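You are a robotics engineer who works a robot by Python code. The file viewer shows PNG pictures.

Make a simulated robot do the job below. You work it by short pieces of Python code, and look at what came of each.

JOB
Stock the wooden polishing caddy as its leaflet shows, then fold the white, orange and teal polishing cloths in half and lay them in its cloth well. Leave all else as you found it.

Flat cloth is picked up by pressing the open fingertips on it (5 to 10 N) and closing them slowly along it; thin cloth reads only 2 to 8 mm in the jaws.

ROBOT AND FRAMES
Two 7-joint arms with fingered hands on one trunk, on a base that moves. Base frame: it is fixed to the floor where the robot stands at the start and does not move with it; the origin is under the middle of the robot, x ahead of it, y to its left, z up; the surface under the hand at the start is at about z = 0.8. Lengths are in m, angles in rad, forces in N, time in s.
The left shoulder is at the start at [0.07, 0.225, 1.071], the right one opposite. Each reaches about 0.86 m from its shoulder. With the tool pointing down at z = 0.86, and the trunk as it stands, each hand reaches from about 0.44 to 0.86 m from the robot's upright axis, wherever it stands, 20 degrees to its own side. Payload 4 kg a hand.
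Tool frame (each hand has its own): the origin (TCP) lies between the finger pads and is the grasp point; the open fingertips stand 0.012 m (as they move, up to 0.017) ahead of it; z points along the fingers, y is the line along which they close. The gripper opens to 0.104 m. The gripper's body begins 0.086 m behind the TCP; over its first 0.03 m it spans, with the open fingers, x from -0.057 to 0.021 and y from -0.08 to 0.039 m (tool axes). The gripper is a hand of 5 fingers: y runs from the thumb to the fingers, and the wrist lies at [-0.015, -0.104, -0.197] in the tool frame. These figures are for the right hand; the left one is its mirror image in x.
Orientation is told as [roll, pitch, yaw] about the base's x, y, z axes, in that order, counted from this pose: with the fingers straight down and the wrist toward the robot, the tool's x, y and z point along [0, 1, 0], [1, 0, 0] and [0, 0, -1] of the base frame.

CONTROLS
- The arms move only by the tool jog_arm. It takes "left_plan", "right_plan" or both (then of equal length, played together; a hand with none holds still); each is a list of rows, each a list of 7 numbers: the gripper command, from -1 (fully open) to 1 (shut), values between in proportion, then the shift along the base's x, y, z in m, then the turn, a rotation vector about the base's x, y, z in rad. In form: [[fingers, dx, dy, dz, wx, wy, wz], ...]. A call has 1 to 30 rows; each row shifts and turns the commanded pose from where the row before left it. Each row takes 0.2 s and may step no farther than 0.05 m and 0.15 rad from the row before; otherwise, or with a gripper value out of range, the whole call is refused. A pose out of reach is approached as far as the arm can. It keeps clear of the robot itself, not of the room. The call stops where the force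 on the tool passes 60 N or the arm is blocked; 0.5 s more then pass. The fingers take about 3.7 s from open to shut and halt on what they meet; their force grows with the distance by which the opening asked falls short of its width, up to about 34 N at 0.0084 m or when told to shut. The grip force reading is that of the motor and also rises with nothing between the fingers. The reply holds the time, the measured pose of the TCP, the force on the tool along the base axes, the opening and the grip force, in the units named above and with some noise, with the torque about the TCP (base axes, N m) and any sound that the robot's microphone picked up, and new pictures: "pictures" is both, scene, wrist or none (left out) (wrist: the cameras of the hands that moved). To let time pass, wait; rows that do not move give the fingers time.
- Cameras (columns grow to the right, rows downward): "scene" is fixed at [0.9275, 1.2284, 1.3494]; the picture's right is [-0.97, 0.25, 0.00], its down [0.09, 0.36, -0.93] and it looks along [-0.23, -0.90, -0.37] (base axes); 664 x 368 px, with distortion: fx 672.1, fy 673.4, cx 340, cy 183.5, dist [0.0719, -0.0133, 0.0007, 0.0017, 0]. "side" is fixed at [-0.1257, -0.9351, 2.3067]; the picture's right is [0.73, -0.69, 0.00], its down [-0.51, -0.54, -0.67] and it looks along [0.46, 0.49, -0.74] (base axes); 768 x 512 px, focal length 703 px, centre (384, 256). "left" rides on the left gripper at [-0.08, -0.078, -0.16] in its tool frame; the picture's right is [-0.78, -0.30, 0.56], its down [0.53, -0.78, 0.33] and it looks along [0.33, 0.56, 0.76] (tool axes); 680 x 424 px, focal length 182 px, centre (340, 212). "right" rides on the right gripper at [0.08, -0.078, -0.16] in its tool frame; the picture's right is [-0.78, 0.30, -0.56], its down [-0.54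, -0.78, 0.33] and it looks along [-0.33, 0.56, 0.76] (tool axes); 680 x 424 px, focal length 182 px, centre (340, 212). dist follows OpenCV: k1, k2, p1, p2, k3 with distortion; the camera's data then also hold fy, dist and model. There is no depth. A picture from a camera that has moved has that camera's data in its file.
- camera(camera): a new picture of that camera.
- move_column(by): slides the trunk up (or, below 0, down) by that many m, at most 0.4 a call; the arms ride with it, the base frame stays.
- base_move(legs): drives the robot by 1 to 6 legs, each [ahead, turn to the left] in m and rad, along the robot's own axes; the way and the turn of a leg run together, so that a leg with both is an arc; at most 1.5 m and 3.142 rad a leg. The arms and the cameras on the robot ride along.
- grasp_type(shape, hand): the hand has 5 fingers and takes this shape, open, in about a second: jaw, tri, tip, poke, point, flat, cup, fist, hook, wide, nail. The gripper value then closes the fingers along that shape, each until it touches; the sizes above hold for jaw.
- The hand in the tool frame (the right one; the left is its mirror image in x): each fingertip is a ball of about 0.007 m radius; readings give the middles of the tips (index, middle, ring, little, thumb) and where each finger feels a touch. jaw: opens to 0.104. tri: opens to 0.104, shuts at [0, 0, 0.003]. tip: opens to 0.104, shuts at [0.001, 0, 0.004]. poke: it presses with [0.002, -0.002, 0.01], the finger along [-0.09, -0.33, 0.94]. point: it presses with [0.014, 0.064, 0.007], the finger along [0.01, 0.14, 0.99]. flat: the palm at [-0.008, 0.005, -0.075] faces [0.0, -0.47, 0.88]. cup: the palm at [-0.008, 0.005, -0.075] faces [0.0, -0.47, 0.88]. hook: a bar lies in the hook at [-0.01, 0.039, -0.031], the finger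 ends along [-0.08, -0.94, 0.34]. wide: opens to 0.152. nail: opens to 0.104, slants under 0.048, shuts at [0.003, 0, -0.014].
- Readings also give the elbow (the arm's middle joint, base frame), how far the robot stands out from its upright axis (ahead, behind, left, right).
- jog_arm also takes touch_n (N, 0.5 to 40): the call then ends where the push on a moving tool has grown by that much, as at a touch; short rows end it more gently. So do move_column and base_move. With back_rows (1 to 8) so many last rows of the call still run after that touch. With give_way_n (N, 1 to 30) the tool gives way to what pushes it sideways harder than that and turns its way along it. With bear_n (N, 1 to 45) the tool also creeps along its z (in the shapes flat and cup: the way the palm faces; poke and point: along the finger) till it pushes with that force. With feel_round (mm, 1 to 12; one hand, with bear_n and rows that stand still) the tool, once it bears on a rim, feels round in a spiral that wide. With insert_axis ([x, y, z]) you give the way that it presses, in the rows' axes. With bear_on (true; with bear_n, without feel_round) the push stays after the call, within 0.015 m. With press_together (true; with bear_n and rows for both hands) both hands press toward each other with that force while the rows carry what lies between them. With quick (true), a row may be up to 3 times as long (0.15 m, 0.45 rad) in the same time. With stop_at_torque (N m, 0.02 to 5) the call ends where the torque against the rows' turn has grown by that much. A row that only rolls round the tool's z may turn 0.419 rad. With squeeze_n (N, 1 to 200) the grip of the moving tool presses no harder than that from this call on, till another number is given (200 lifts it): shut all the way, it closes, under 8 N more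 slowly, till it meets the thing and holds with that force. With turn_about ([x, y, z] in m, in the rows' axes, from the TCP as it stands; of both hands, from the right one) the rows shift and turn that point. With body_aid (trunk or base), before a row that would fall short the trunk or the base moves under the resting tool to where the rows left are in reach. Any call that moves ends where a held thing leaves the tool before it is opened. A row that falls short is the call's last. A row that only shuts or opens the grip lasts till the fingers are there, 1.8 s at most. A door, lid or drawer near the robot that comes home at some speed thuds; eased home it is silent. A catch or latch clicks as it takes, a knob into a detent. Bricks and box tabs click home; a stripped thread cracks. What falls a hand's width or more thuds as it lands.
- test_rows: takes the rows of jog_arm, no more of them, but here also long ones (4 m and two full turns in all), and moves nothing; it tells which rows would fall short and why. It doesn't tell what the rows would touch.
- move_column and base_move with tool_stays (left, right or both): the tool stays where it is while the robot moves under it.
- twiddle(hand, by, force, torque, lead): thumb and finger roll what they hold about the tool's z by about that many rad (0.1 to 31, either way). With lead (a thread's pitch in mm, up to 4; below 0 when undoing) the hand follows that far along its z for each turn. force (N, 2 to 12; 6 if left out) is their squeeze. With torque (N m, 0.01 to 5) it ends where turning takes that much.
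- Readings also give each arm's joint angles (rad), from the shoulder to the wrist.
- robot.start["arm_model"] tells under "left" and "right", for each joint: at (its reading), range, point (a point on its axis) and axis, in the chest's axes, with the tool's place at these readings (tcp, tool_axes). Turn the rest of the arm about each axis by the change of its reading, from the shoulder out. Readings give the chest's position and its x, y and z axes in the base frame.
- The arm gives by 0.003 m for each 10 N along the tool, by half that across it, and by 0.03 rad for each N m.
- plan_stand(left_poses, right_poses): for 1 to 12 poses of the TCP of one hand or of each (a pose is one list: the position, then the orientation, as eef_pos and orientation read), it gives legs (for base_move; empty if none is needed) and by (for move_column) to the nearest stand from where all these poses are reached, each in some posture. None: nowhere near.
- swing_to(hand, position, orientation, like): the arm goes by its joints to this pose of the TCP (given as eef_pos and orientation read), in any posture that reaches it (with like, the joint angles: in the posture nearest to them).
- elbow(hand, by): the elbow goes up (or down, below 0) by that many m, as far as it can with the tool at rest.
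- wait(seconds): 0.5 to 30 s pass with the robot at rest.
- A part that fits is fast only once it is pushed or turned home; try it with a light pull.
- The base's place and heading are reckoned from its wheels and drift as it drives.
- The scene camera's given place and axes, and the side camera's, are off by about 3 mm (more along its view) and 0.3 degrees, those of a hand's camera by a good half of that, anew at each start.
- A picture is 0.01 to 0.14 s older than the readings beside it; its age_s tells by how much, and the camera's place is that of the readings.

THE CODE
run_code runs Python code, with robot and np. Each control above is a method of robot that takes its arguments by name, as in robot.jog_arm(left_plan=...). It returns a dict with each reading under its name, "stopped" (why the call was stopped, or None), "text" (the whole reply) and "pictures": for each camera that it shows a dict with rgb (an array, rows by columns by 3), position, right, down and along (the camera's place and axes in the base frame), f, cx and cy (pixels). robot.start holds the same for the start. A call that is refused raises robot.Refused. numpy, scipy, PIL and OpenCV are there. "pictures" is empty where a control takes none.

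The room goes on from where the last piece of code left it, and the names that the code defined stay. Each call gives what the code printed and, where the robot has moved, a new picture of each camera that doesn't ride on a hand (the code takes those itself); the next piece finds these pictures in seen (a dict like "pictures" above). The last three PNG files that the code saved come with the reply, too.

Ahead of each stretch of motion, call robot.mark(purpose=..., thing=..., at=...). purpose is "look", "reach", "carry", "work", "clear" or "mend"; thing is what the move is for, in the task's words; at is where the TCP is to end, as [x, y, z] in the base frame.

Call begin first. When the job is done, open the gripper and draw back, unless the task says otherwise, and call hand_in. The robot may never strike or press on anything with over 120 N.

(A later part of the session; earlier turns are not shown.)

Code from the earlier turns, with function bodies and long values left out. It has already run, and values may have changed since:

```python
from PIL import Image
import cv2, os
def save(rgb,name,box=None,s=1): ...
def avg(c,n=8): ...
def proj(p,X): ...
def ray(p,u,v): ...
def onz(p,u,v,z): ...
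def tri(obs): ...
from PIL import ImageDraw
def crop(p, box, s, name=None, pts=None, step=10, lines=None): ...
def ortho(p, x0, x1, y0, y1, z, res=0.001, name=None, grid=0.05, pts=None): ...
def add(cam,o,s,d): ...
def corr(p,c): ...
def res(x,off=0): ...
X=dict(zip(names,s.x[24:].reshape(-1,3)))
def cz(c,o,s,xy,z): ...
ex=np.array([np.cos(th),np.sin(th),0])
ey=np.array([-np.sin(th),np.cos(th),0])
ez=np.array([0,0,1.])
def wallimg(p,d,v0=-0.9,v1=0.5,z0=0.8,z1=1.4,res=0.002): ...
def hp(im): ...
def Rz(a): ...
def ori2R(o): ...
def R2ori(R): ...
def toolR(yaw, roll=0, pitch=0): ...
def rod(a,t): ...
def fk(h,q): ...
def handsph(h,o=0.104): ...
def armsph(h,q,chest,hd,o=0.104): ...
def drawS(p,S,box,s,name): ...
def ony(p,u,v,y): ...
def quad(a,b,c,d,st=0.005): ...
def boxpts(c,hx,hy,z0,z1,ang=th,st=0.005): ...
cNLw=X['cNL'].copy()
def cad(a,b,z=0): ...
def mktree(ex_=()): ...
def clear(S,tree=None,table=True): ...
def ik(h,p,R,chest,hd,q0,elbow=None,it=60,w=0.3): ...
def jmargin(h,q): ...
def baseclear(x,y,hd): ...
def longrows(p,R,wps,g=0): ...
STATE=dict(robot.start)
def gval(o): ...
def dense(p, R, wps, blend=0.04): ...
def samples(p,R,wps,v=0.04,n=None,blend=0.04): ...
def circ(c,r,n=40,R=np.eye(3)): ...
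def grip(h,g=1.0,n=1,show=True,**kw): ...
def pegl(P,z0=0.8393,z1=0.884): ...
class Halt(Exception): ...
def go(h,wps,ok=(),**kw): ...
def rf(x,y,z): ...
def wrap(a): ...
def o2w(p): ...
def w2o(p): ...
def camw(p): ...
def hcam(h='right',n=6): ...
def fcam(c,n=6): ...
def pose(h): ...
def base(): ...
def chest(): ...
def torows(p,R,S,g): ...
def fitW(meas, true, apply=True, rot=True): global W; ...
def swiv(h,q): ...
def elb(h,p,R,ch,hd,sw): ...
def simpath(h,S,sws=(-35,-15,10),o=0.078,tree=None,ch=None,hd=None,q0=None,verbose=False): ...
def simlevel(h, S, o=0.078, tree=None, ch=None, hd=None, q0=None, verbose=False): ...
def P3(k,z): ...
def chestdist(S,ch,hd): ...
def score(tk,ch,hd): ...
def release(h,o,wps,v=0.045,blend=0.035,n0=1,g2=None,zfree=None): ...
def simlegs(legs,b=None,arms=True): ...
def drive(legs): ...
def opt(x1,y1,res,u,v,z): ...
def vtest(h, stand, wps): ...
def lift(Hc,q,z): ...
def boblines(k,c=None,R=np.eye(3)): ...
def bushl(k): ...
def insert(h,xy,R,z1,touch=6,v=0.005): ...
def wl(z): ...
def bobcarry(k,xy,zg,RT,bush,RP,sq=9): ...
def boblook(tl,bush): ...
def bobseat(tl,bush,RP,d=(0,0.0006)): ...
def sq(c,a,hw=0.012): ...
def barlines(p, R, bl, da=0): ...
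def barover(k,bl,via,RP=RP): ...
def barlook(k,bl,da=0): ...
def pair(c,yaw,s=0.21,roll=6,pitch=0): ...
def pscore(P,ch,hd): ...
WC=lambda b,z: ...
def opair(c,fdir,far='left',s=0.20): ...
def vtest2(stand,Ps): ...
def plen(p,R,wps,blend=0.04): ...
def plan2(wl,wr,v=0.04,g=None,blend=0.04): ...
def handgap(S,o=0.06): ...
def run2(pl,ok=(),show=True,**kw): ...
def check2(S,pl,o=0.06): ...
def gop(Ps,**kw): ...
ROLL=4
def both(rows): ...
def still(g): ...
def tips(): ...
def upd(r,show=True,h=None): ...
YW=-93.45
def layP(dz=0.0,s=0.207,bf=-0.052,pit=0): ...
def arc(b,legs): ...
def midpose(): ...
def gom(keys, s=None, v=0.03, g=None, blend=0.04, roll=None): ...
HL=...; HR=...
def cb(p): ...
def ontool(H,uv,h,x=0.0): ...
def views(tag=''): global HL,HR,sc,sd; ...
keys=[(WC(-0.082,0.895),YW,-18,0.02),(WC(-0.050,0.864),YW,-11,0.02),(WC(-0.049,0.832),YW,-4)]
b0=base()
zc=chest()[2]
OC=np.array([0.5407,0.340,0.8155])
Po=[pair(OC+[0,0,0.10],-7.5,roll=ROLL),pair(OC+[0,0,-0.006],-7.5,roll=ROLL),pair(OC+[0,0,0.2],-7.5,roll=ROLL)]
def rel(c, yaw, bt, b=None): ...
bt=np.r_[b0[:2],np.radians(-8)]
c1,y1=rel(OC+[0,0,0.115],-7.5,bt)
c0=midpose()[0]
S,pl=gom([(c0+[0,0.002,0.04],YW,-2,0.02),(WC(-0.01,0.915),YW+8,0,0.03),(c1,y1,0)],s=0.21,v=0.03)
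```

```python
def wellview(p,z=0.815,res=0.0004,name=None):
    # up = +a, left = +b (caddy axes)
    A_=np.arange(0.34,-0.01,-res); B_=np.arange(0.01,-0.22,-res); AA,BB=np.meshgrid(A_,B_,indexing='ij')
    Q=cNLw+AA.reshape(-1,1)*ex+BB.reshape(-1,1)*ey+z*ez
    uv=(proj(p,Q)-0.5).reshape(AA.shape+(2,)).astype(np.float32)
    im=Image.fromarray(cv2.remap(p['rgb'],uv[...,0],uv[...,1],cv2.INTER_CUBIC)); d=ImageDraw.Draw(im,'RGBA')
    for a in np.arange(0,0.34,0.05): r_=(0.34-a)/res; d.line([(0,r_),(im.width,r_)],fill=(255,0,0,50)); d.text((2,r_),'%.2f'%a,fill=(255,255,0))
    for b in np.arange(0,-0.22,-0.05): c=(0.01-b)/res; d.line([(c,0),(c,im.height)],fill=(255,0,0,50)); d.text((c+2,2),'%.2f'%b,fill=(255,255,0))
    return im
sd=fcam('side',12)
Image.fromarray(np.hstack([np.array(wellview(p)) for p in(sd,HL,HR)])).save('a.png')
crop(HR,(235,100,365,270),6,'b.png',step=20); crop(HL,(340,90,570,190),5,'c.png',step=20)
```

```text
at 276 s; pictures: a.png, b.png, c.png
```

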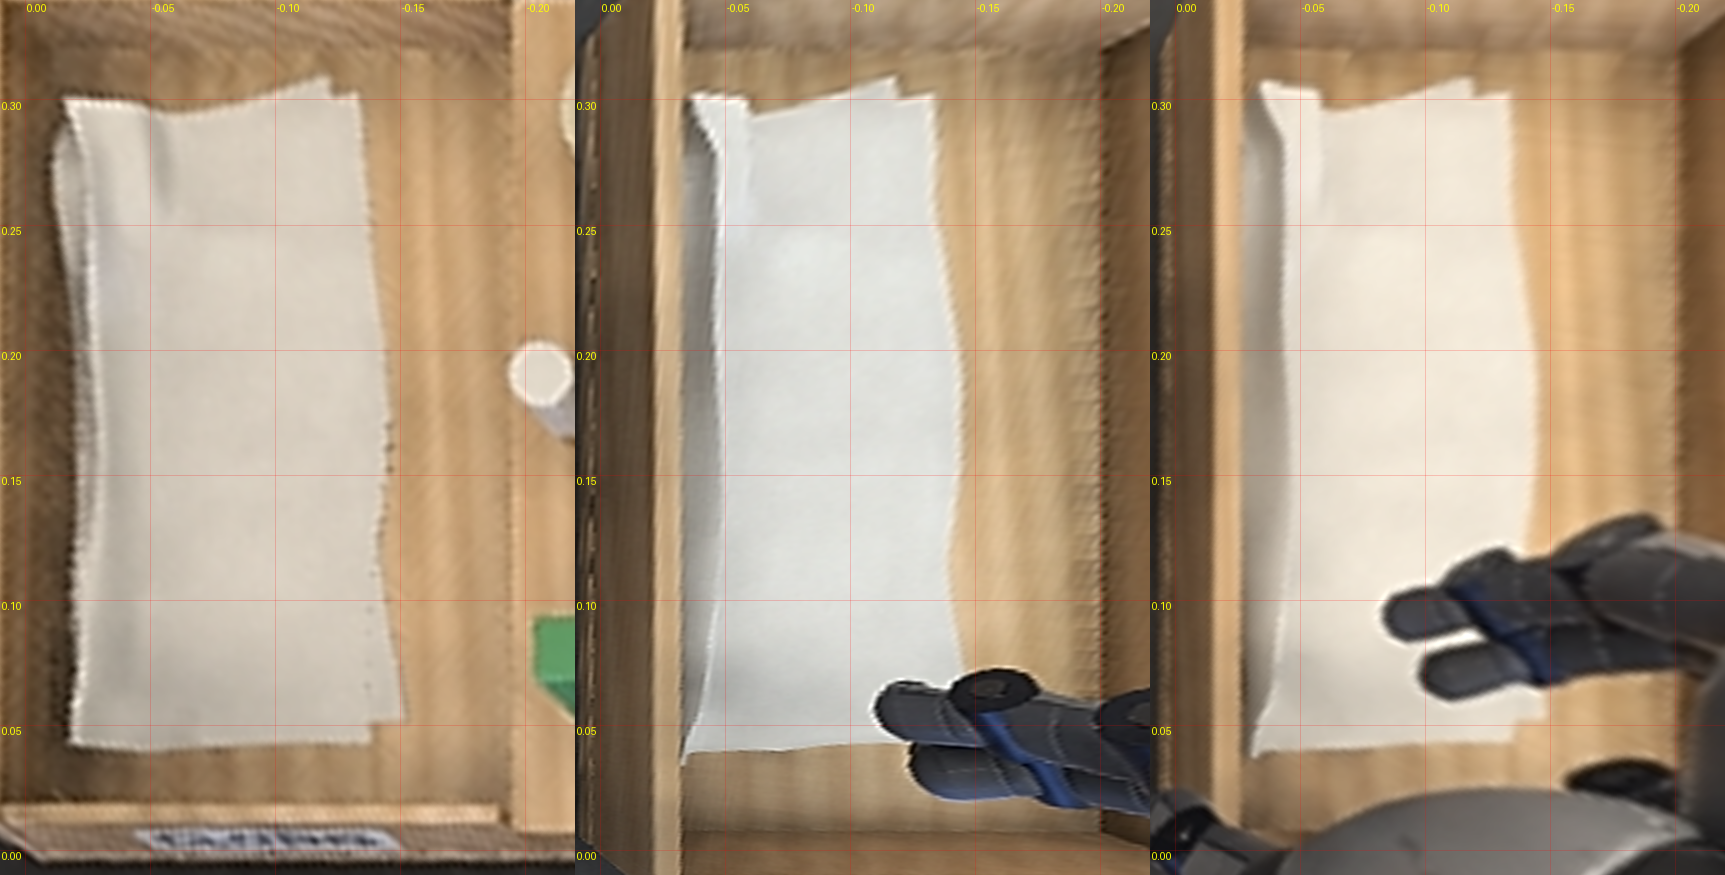

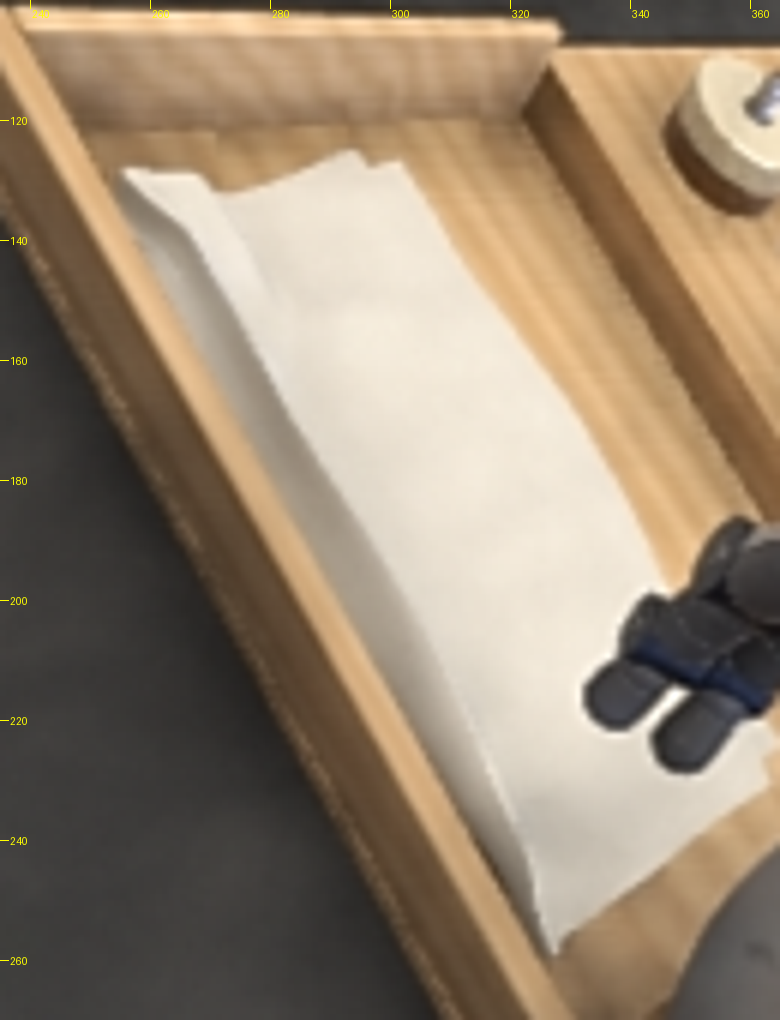

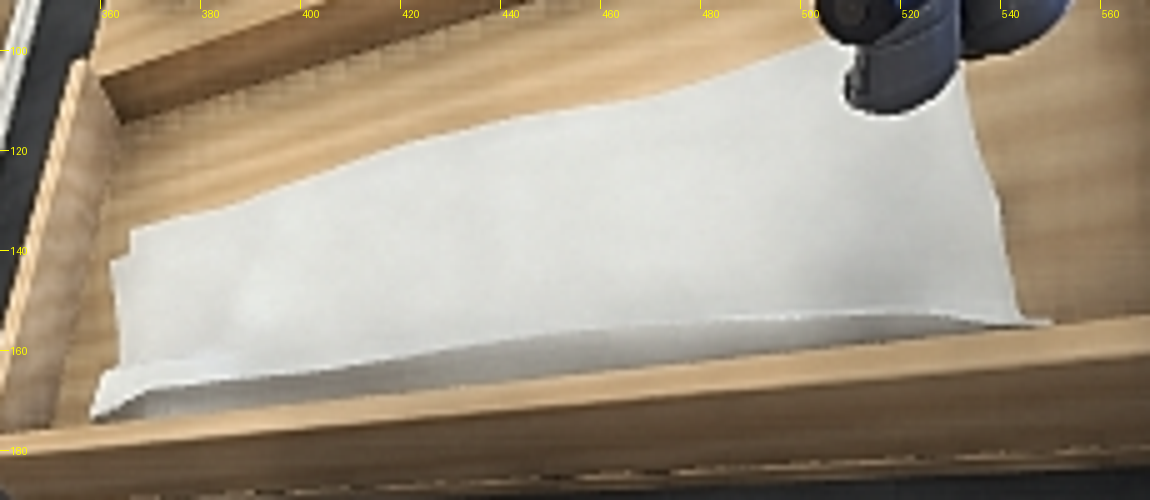

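```python
legs=[(0,np.radians(-8)-base()[2])]
simlegs(legs)
print(STATE['left_elbow'] if 'left_elbow' in STATE else [k for k in STATE])
el=o2w(STATE['left_elbow']); print(rel(el,0,base(),bt)[0])
robot.mark(purpose='reach',thing='orange polishing cloth',at=[float(a) for a in w2o(OC)])
drive([(0,legs[0][1]*0.9864)])
HL=hcam('left'); HR=hcam('right')
oc=[X[k] for k in('oNL','oNR','oFR','oFL')]+[X[k] for k in('tNL','tNR','tFR','tFL')]
Image.fromarray(np.hstack([np.array(ortho(p,0.35,0.80,0.15,0.55,0.802,0.0005,pts=oc)) for p in(HL,HR)])).save('a.png')
print(pose('left')[0],pose('right')[0])
```

```text
[0.066 0.133] -8.0
base 0.238 column 0.281 arms 0.067
[0.661, 0.29, 1.207]
[0.21487078 0.66977844 1.207     ]
stopped None base [0.064 0.132] -7.9
[0.55002432 0.44781251 0.9295    ] [0.52420312 0.24031602 0.9301    ]
at 279 s; pictures: scene, side, a.png
```

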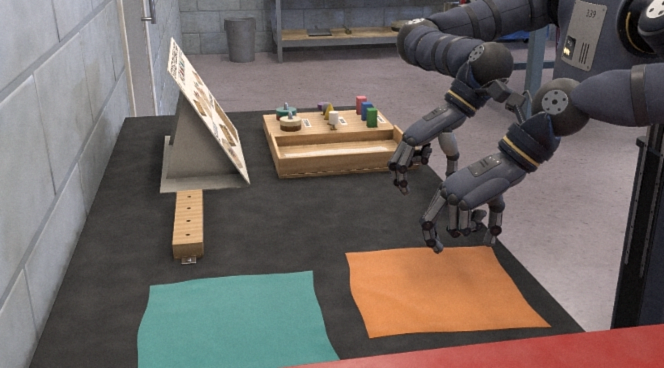

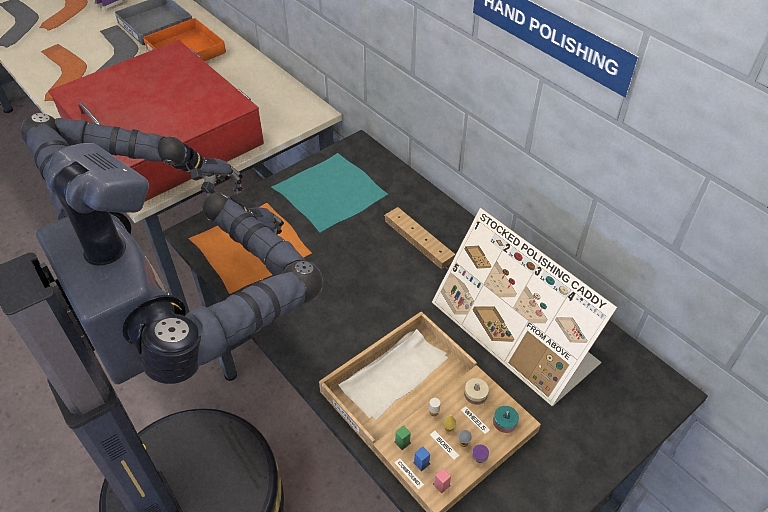

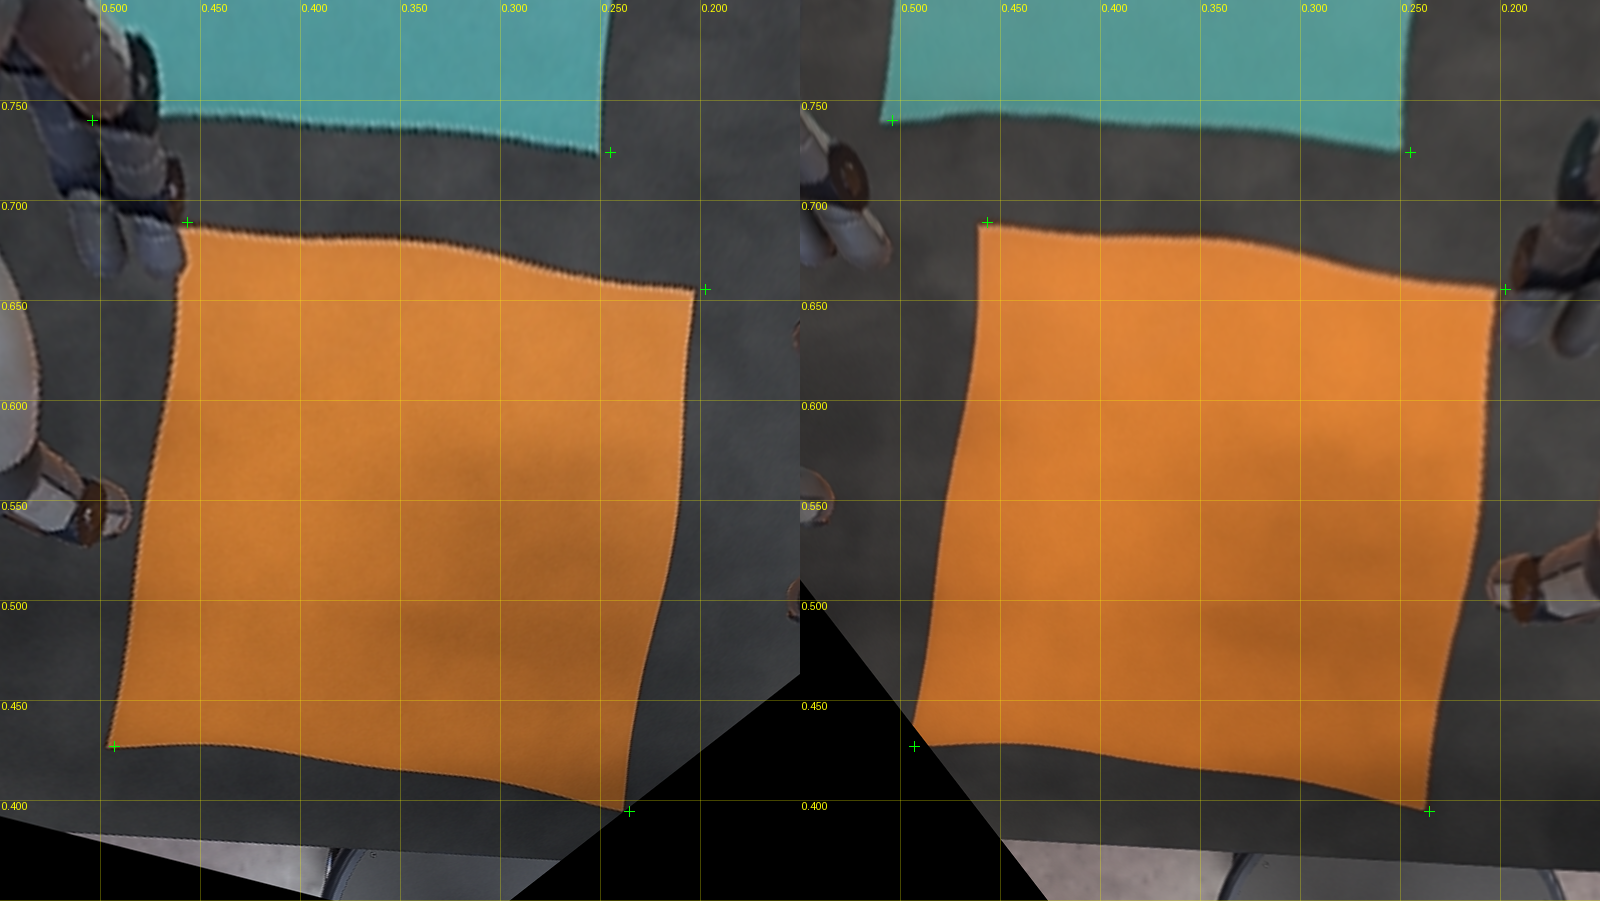

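```python
o_=lambda u,v: opt(0.80,0.55,0.0005,u,v,0.802)
fitW([o_(107,747),o_(625,811),o_(695,290),o_(178,225),o_(600,154),o_(81,121)],[X[k] for k in('oNL','oNR','oFR','oFL','tNR','tNL')])
OC=np.array([0.5428,0.341,0.8155]); OY=-7.2
S,pl=gom([(OC+[0,0,0.04],OY,0),(OC,OY,0)],s=0.21,v=0.03)
if check2(S,pl,o=0.06):
    r=run2(pl); tips(); print(STATE['left_elbow'],STATE['right_elbow'])
    HL=hcam('left'); HR=hcam('right')
    Image.fromarray(np.vstack([HL['rgb'],HR['rgb']])).resize((1020,1272),Image.BICUBIC).save('c.png')
```

```text
drift deg -0.26 shift mm [ 0.5 -4.5] resid mm 1.1
6 rows ['every row is in reach'] gap 0.025
sw -20 hand 0.028 (sph 12,row 5) arm 0.141 (sph 24,row 5) jm 0.02 (j3,row 0) err 0.0240 D 0.33..0.37
sw -20 hand 0.028 (sph 12,row 5) arm 0.152 (sph 21,row 5) jm 0.27 (j6,row 0) err 0.0000 D 0.46..0.49
left pos [0.556  0.4451 0.815 ] ori [-4.1  0.1 -7.3] F [0.6, -0.6, -0.5] open 0.0588 grip 0.1
right pos [0.5298 0.2367 0.8156] ori [ 3.9  0.  -7.5] F [-0.1, 0.9, -0.1] open 0.0588 grip 0.1
t 280.3 stopped: None []
left [[-0.009, 0.037, 0.0041], [0.009, 0.0367, 0.0036], [0.0003, -0.0377, 0.003]] None None
right [[0.0092, 0.0369, 0.0043], [-0.0095, 0.0374, 0.004], [0.0008, -0.038, 0.0024]] None None
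[0.359, 0.635, 1.157] [0.426, -0.122, 1.026]
at 280 s; pictures: scene, side, c.png
```

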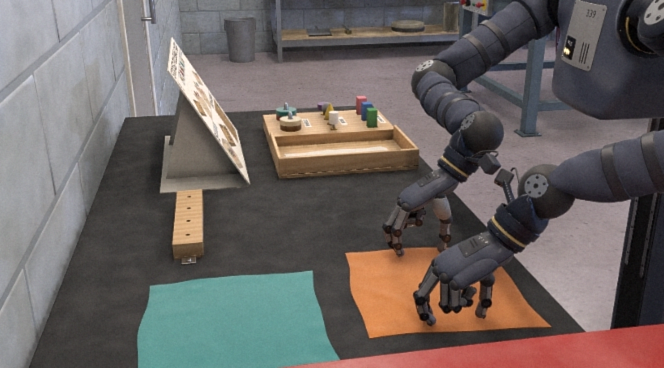

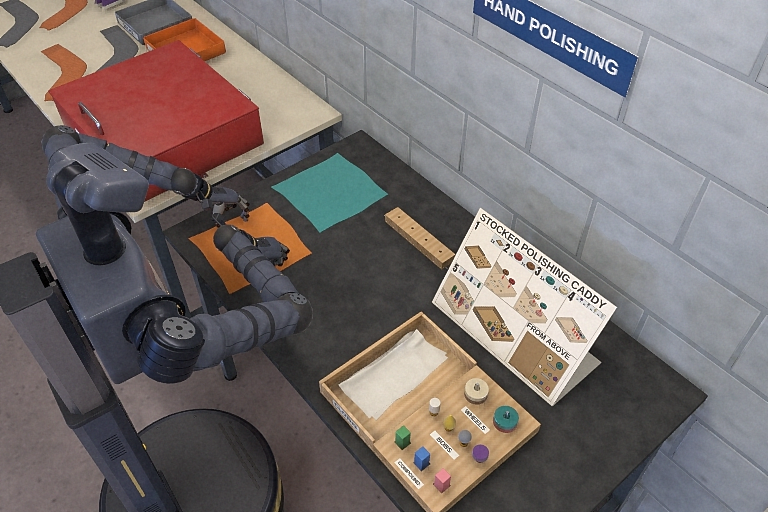

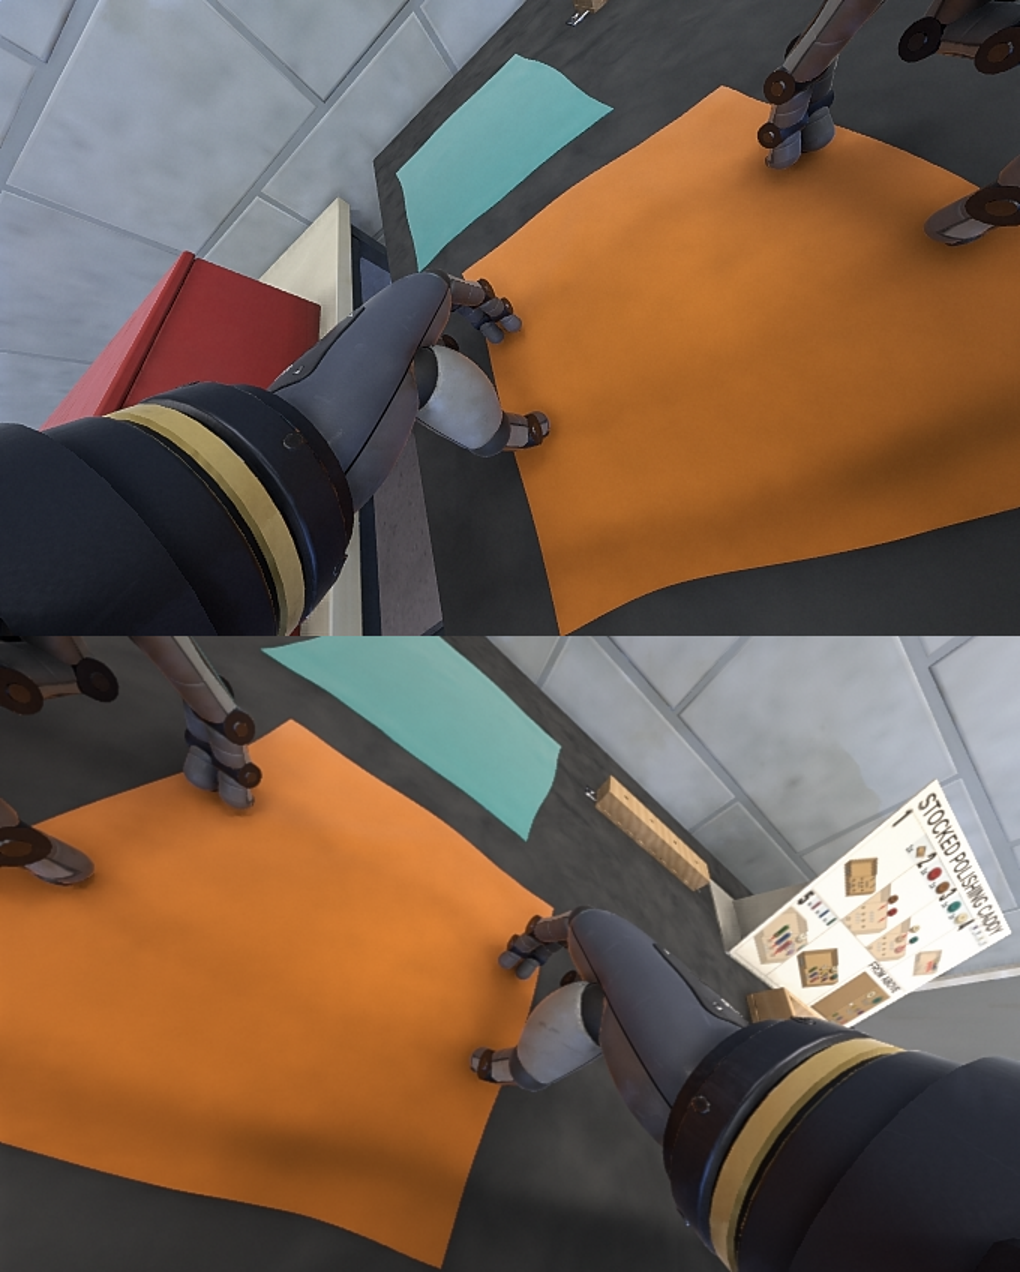

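```python
robot.mark(purpose='work',thing='orange polishing cloth',at=[float(a) for a in w2o(OC-[0,0,0.005])])
r=run2(both([still(gval(0.06))]*5+[still(1.0)]*3),bear_n=8,squeeze_n=20,ok=('held thing',))
tips()
HL=hcam('left'); HR=hcam('right')
Image.fromarray(np.vstack([HL['rgb'],HR['rgb']])).resize((1020,1272),Image.BICUBIC).save('c.png')
```

```text
left pos [0.5567 0.4426 0.8102] ori [-4.1 -0.4 -7.5] F [0.9, -0.2, 8.4] open 0.0086 grip 20.2
right pos [0.5301 0.2379 0.8095] ori [ 4.2 -0.5 -6.9] F [1.3, 2.2, 7.9] open 0.007 grip 20.1
t 285.8 stopped: None []
left [[-0.0061, -0.0038, 0.0024], [0.0096, 0.0139, 0.0015], [0.0035, -0.0059, -0.0015]] None [0.55, 0.37, 7.21]
right [[0.0068, -0.0058, 0.0011], [-0.0089, 0.0162, 0.0], [-0.0045, -0.0003, -0.0028]] None [0.26, 0.95, 7.03]
at 286 s; pictures: scene, side, c.png
```

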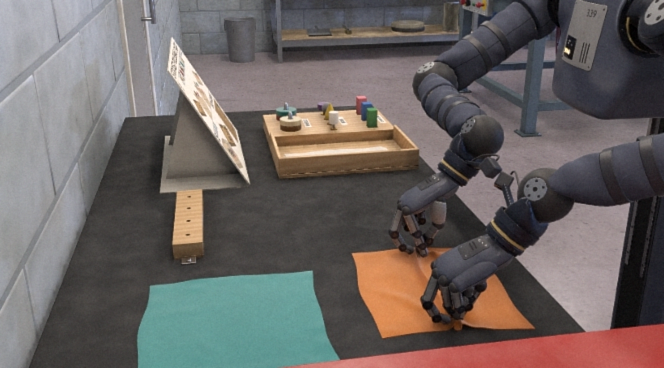

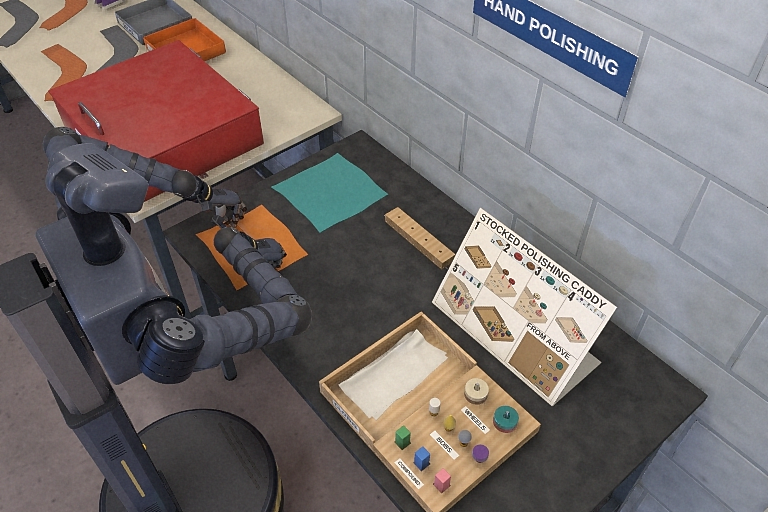

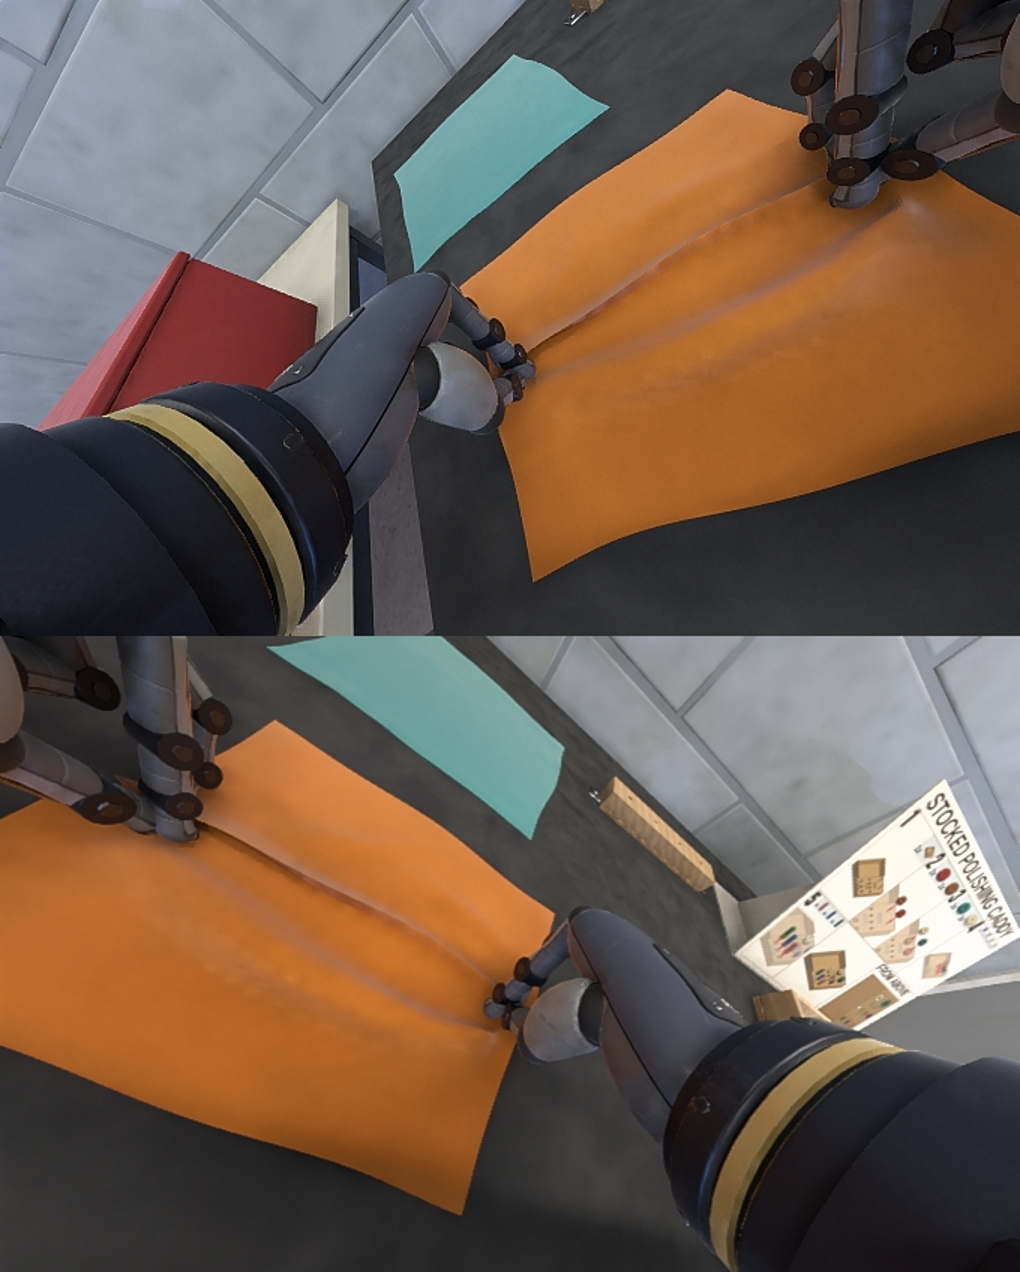

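```python
robot.mark(purpose='work',thing='orange polishing cloth',at=[float(a) for a in w2o(np.r_[OC[:2],1.0])])
r=run2(both([[1.0,0,0,d,0,0,0] for d in(0.005,0.008,0.012,0.015,0.015,0.012)]),ok=('held thing',))
tips()
HL=hcam('left'); HR=hcam('right'); sc=fcam('scene')
Image.fromarray(np.vstack([HL['rgb'],HR['rgb']])).resize((1020,1272),Image.BICUBIC).save('c.png')
crop(sc,(330,170,570,350),5,'a.png',step=20)
```

```text
left pos [0.5555 0.4443 0.8429] ori [-4.1  0.1 -7.3] F [-0.5, -1.1, -1.9] open 0.0 grip 0.1
right pos [0.5297 0.2374 0.8424] ori [ 4.  -0.1 -7. ] F [-0.4, 1.8, 0.0] open 0.006 grip 20.2
t 287.0 stopped: stopped in row 4 (left hand): the held thing left the tool; the commanded pose is now the measured one []
left [[-0.0089, -0.0005, 0.0035], [0.0096, 0.0121, 0.0048], [0.0018, -0.006, 0.0016]] None None
right [[0.0058, -0.0059, 0.0009], [-0.0099, 0.015, 0.001], [-0.0041, 0.002, -0.003]] None None
at 287 s; pictures: scene, side, c.png, a.png
```

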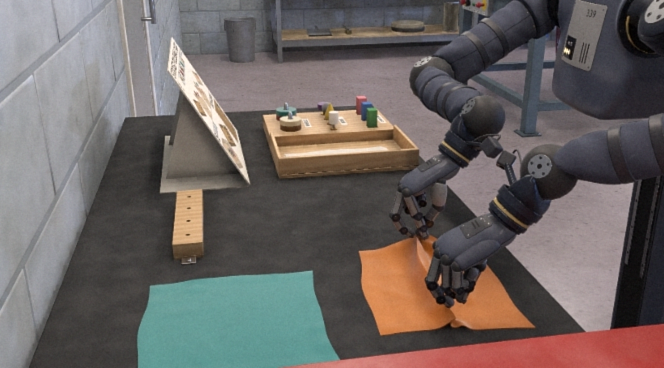

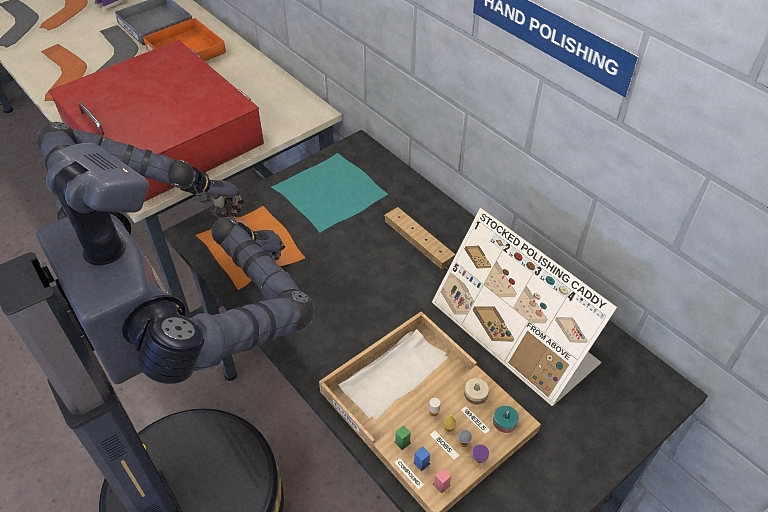

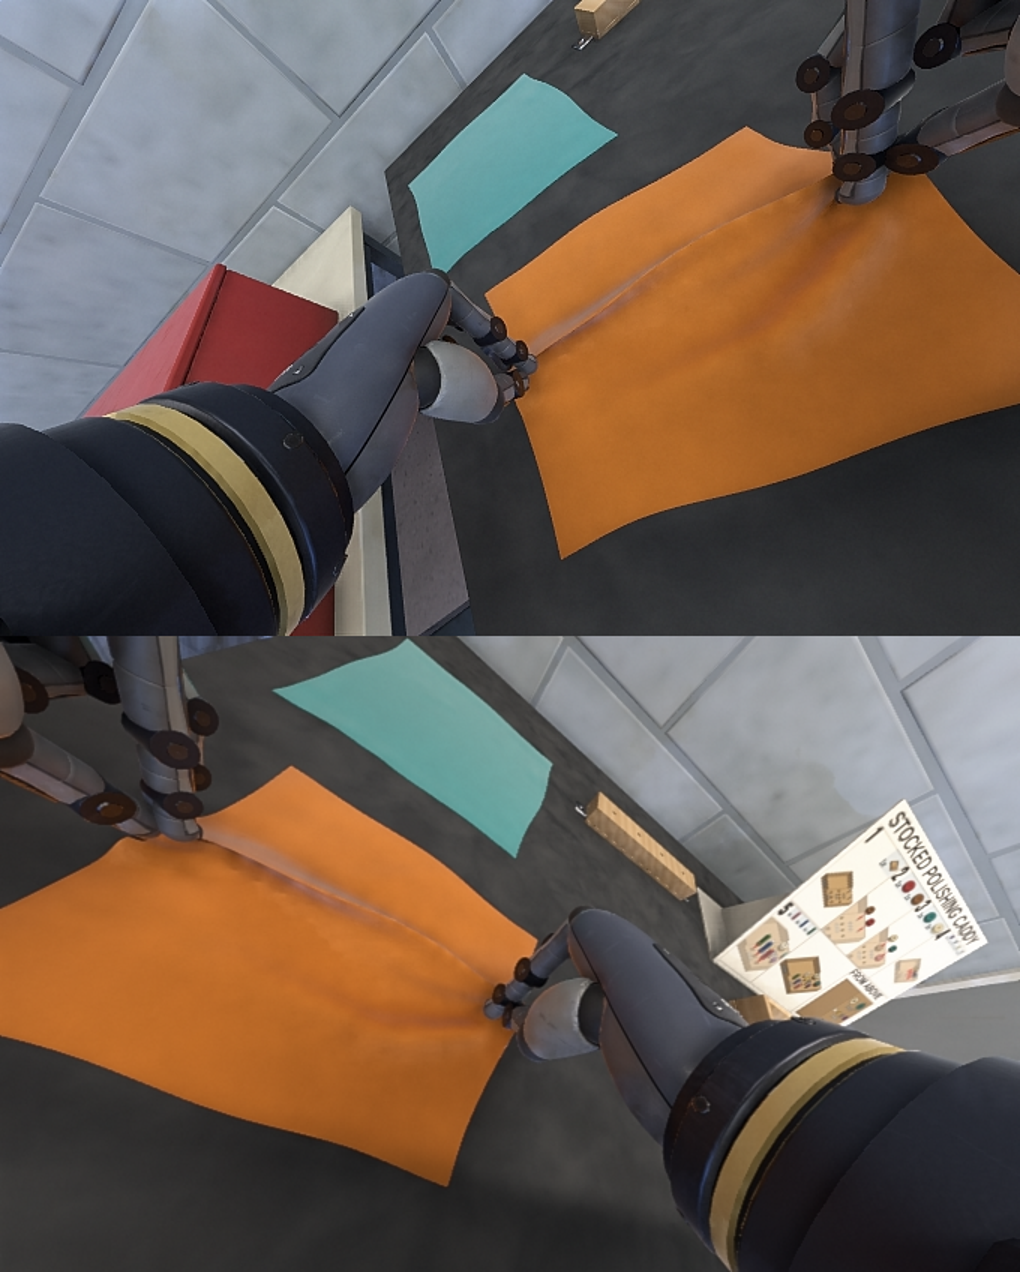

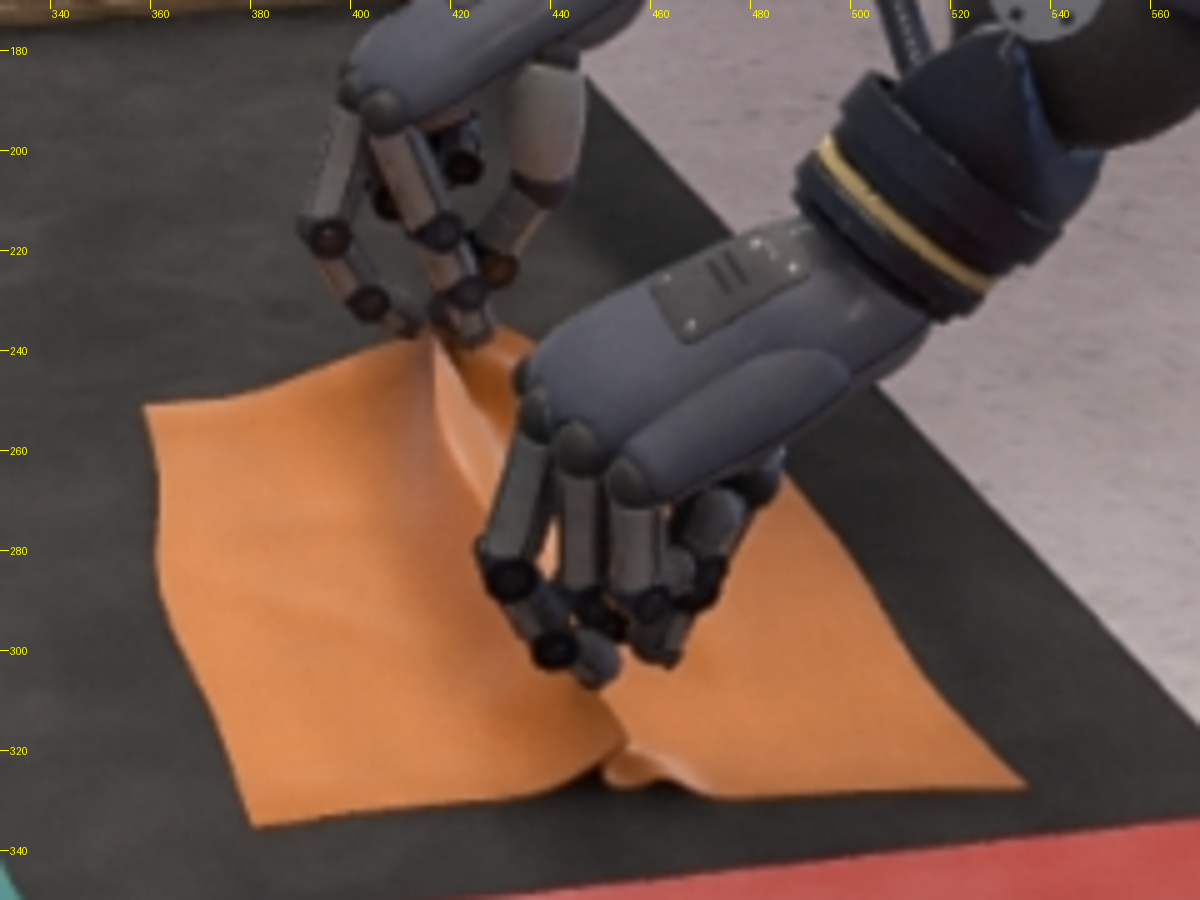

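```python
sd=fcam('side')
pp=[pose('left')[0],pose('right')[0]]
Image.fromarray(np.hstack([np.array(ortho(p,0.38,0.72,0.17,0.53,0.802,0.0005,pts=pp)) for p in(HL,HR)])).save('a.png')
crop(HL,(480,60,680,220),6,'b.png',step=20); crop(HR,(20,70,220,200),6,'c.png',step=20)
print(STATE['left_fingertips'],STATE['right_fingertips'])
```

```text
[[-0.0089, -0.0005, 0.0035], [0.0096, 0.0121, 0.0048], [0.0244, -0.0064, -0.0564], [0.036, -0.0091, -0.0629], [0.0018, -0.006, 0.0016]] [[0.0058, -0.0059, 0.0009], [-0.0099, 0.015, 0.001], [-0.0247, -0.0036, -0.0662], [-0.0376, -0.0058, -0.0711], [-0.0041, 0.002, -0.003]]
at 287 s; pictures: a.png, b.png, c.png
```

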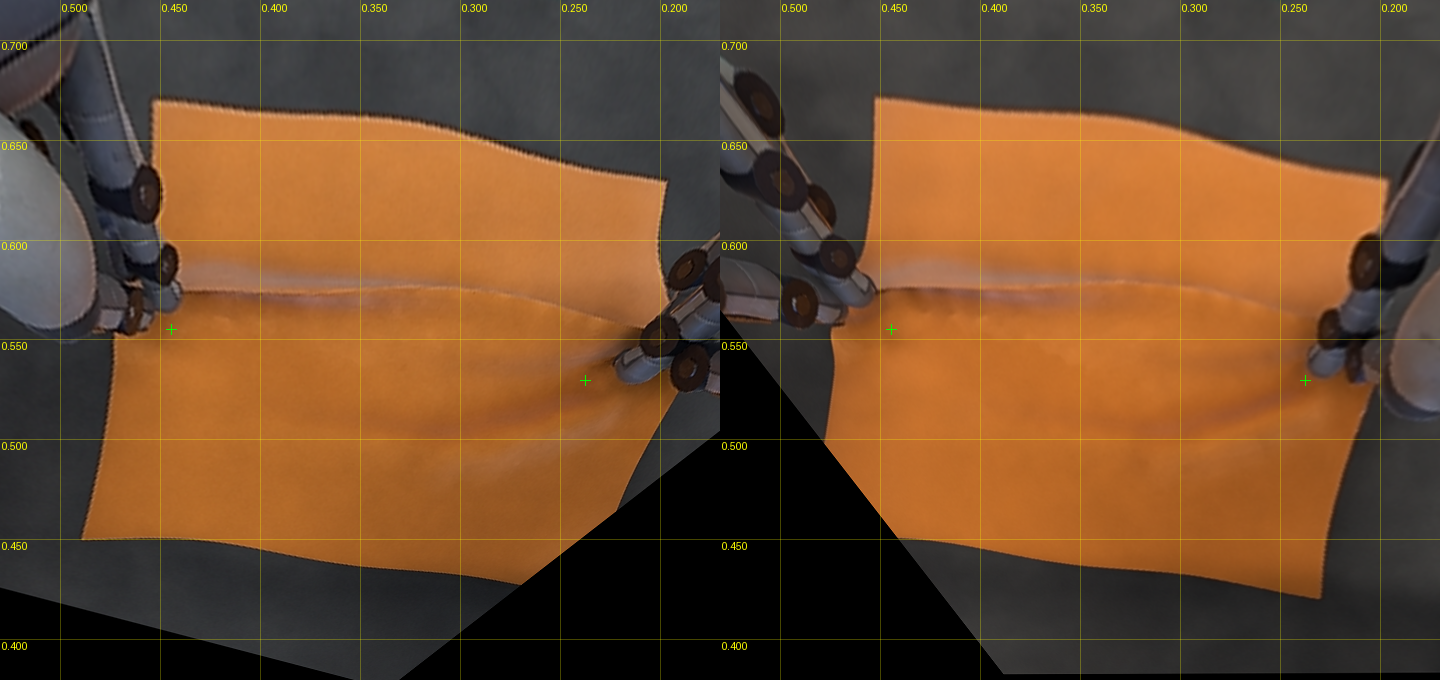

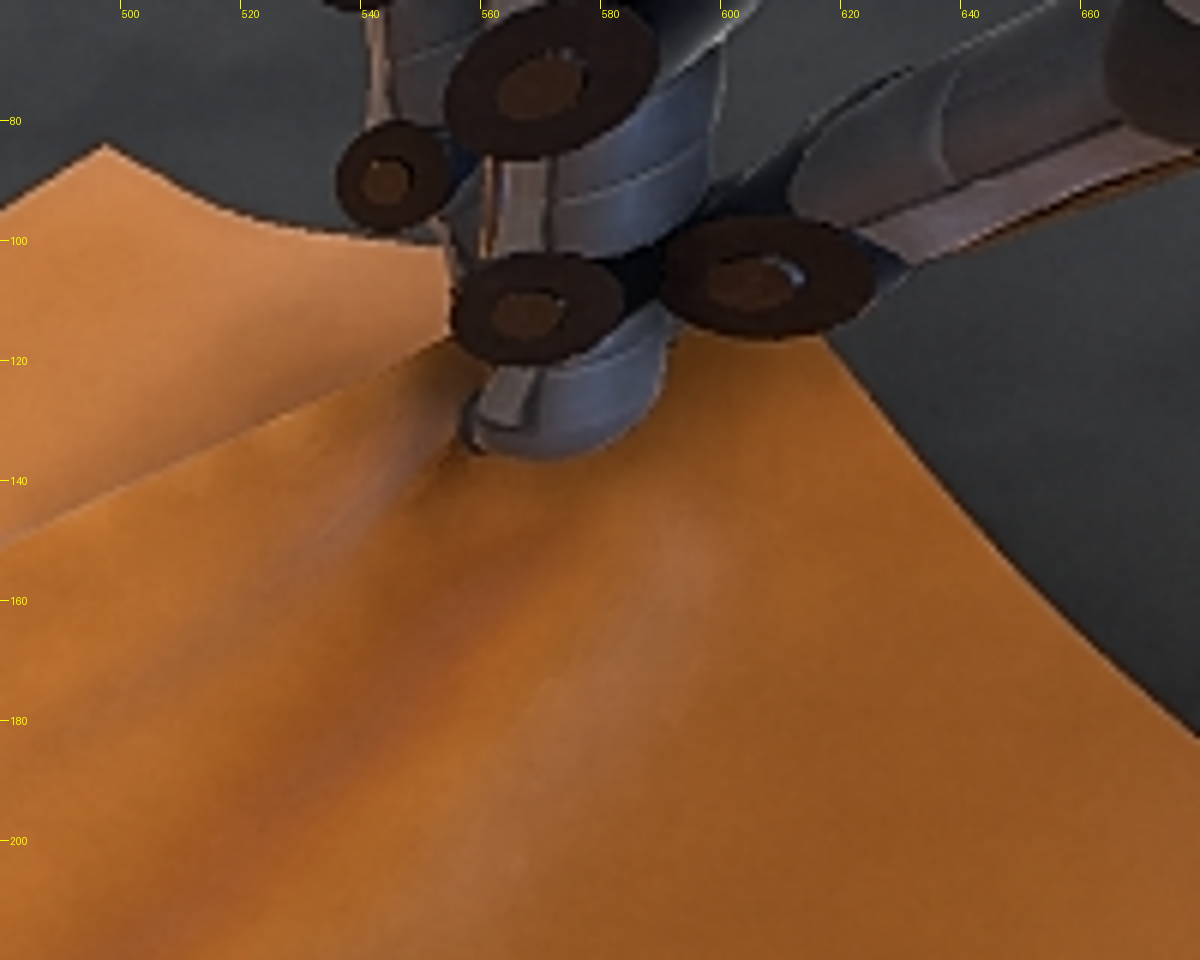

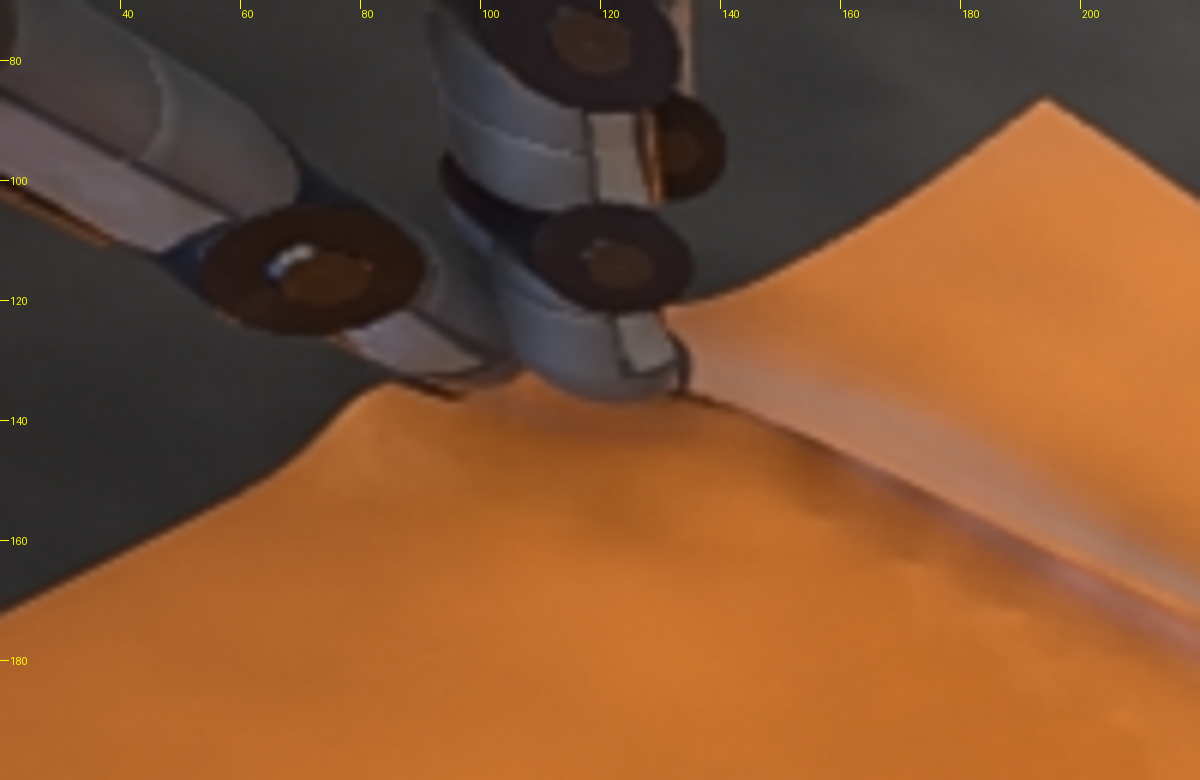

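```python
ROLL=1.5
c=np.array([0.5445,0.3405,0.8205]); OY=-8.0
S,pl=gom([(c,OY,0)],s=0.214,v=0.012)
for row in pl['left_plan']: row[0]=gval(0.046)
for row in pl['right_plan']: row[0]=1.0
for k in pl: pl[k]+= [still(gval(0.046))]*2+[[gval(0.046),0,0,-0.0045,0,0,0]]
print([np.round(S[h][-1][0],4) for h in S])
if check2(S,pl,o=0.046):
    robot.mark(purpose='mend',thing='orange polishing cloth',at=[float(a) for a in w2o(c-[0,0,0.009])])
    r=run2(pl,ok=('held thing',)); tips()
    HL=hcam('left'); HR=hcam('right'); sc=fcam('scene')
    Image.fromarray(np.vstack([HL['rgb'],HR['rgb']])).resize((1020,1272),Image.BICUBIC).save('c.png')
    crop(sc,(330,170,570,350),5,'a.png',step=20)
```

```text
[array([0.5594, 0.4465, 0.8205]), array([0.5296, 0.2345, 0.8205])]
7 rows ['every row is in reach'] gap 0.015
sw -20 hand 0.033 (sph 12,row 3) arm 0.142 (sph 24,row 3) jm 0.44 (j4,row 0) err 0.0000 D 0.36..0.37
sw -20 hand 0.033 (sph 12,row 3) arm 0.159 (sph 21,row 3) jm 0.26 (j2,row 3) err 0.0000 D 0.49..0.50
left pos [0.5598 0.4456 0.8154] ori [-1.7 -0.2 -7.9] F [0.3, -1.3, 1.2] open 0.0442 grip 0.0
right pos [0.5299 0.2346 0.8155] ori [ 1.6  0.3 -8.2] F [0.3, 0.8, 0.8] open 0.0462 grip 0.1
t 289.7 stopped: None []
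left [[-0.0086, 0.0284, 0.0038], [0.0084, 0.0305, 0.0037], [0.0003, -0.0307, 0.0031]] None None
right [[0.009, 0.0294, 0.0041], [-0.0092, 0.0296, 0.0041], [0.0007, -0.031, 0.0035]] None None
at 290 s; pictures: scene, side, c.png, a.png
```

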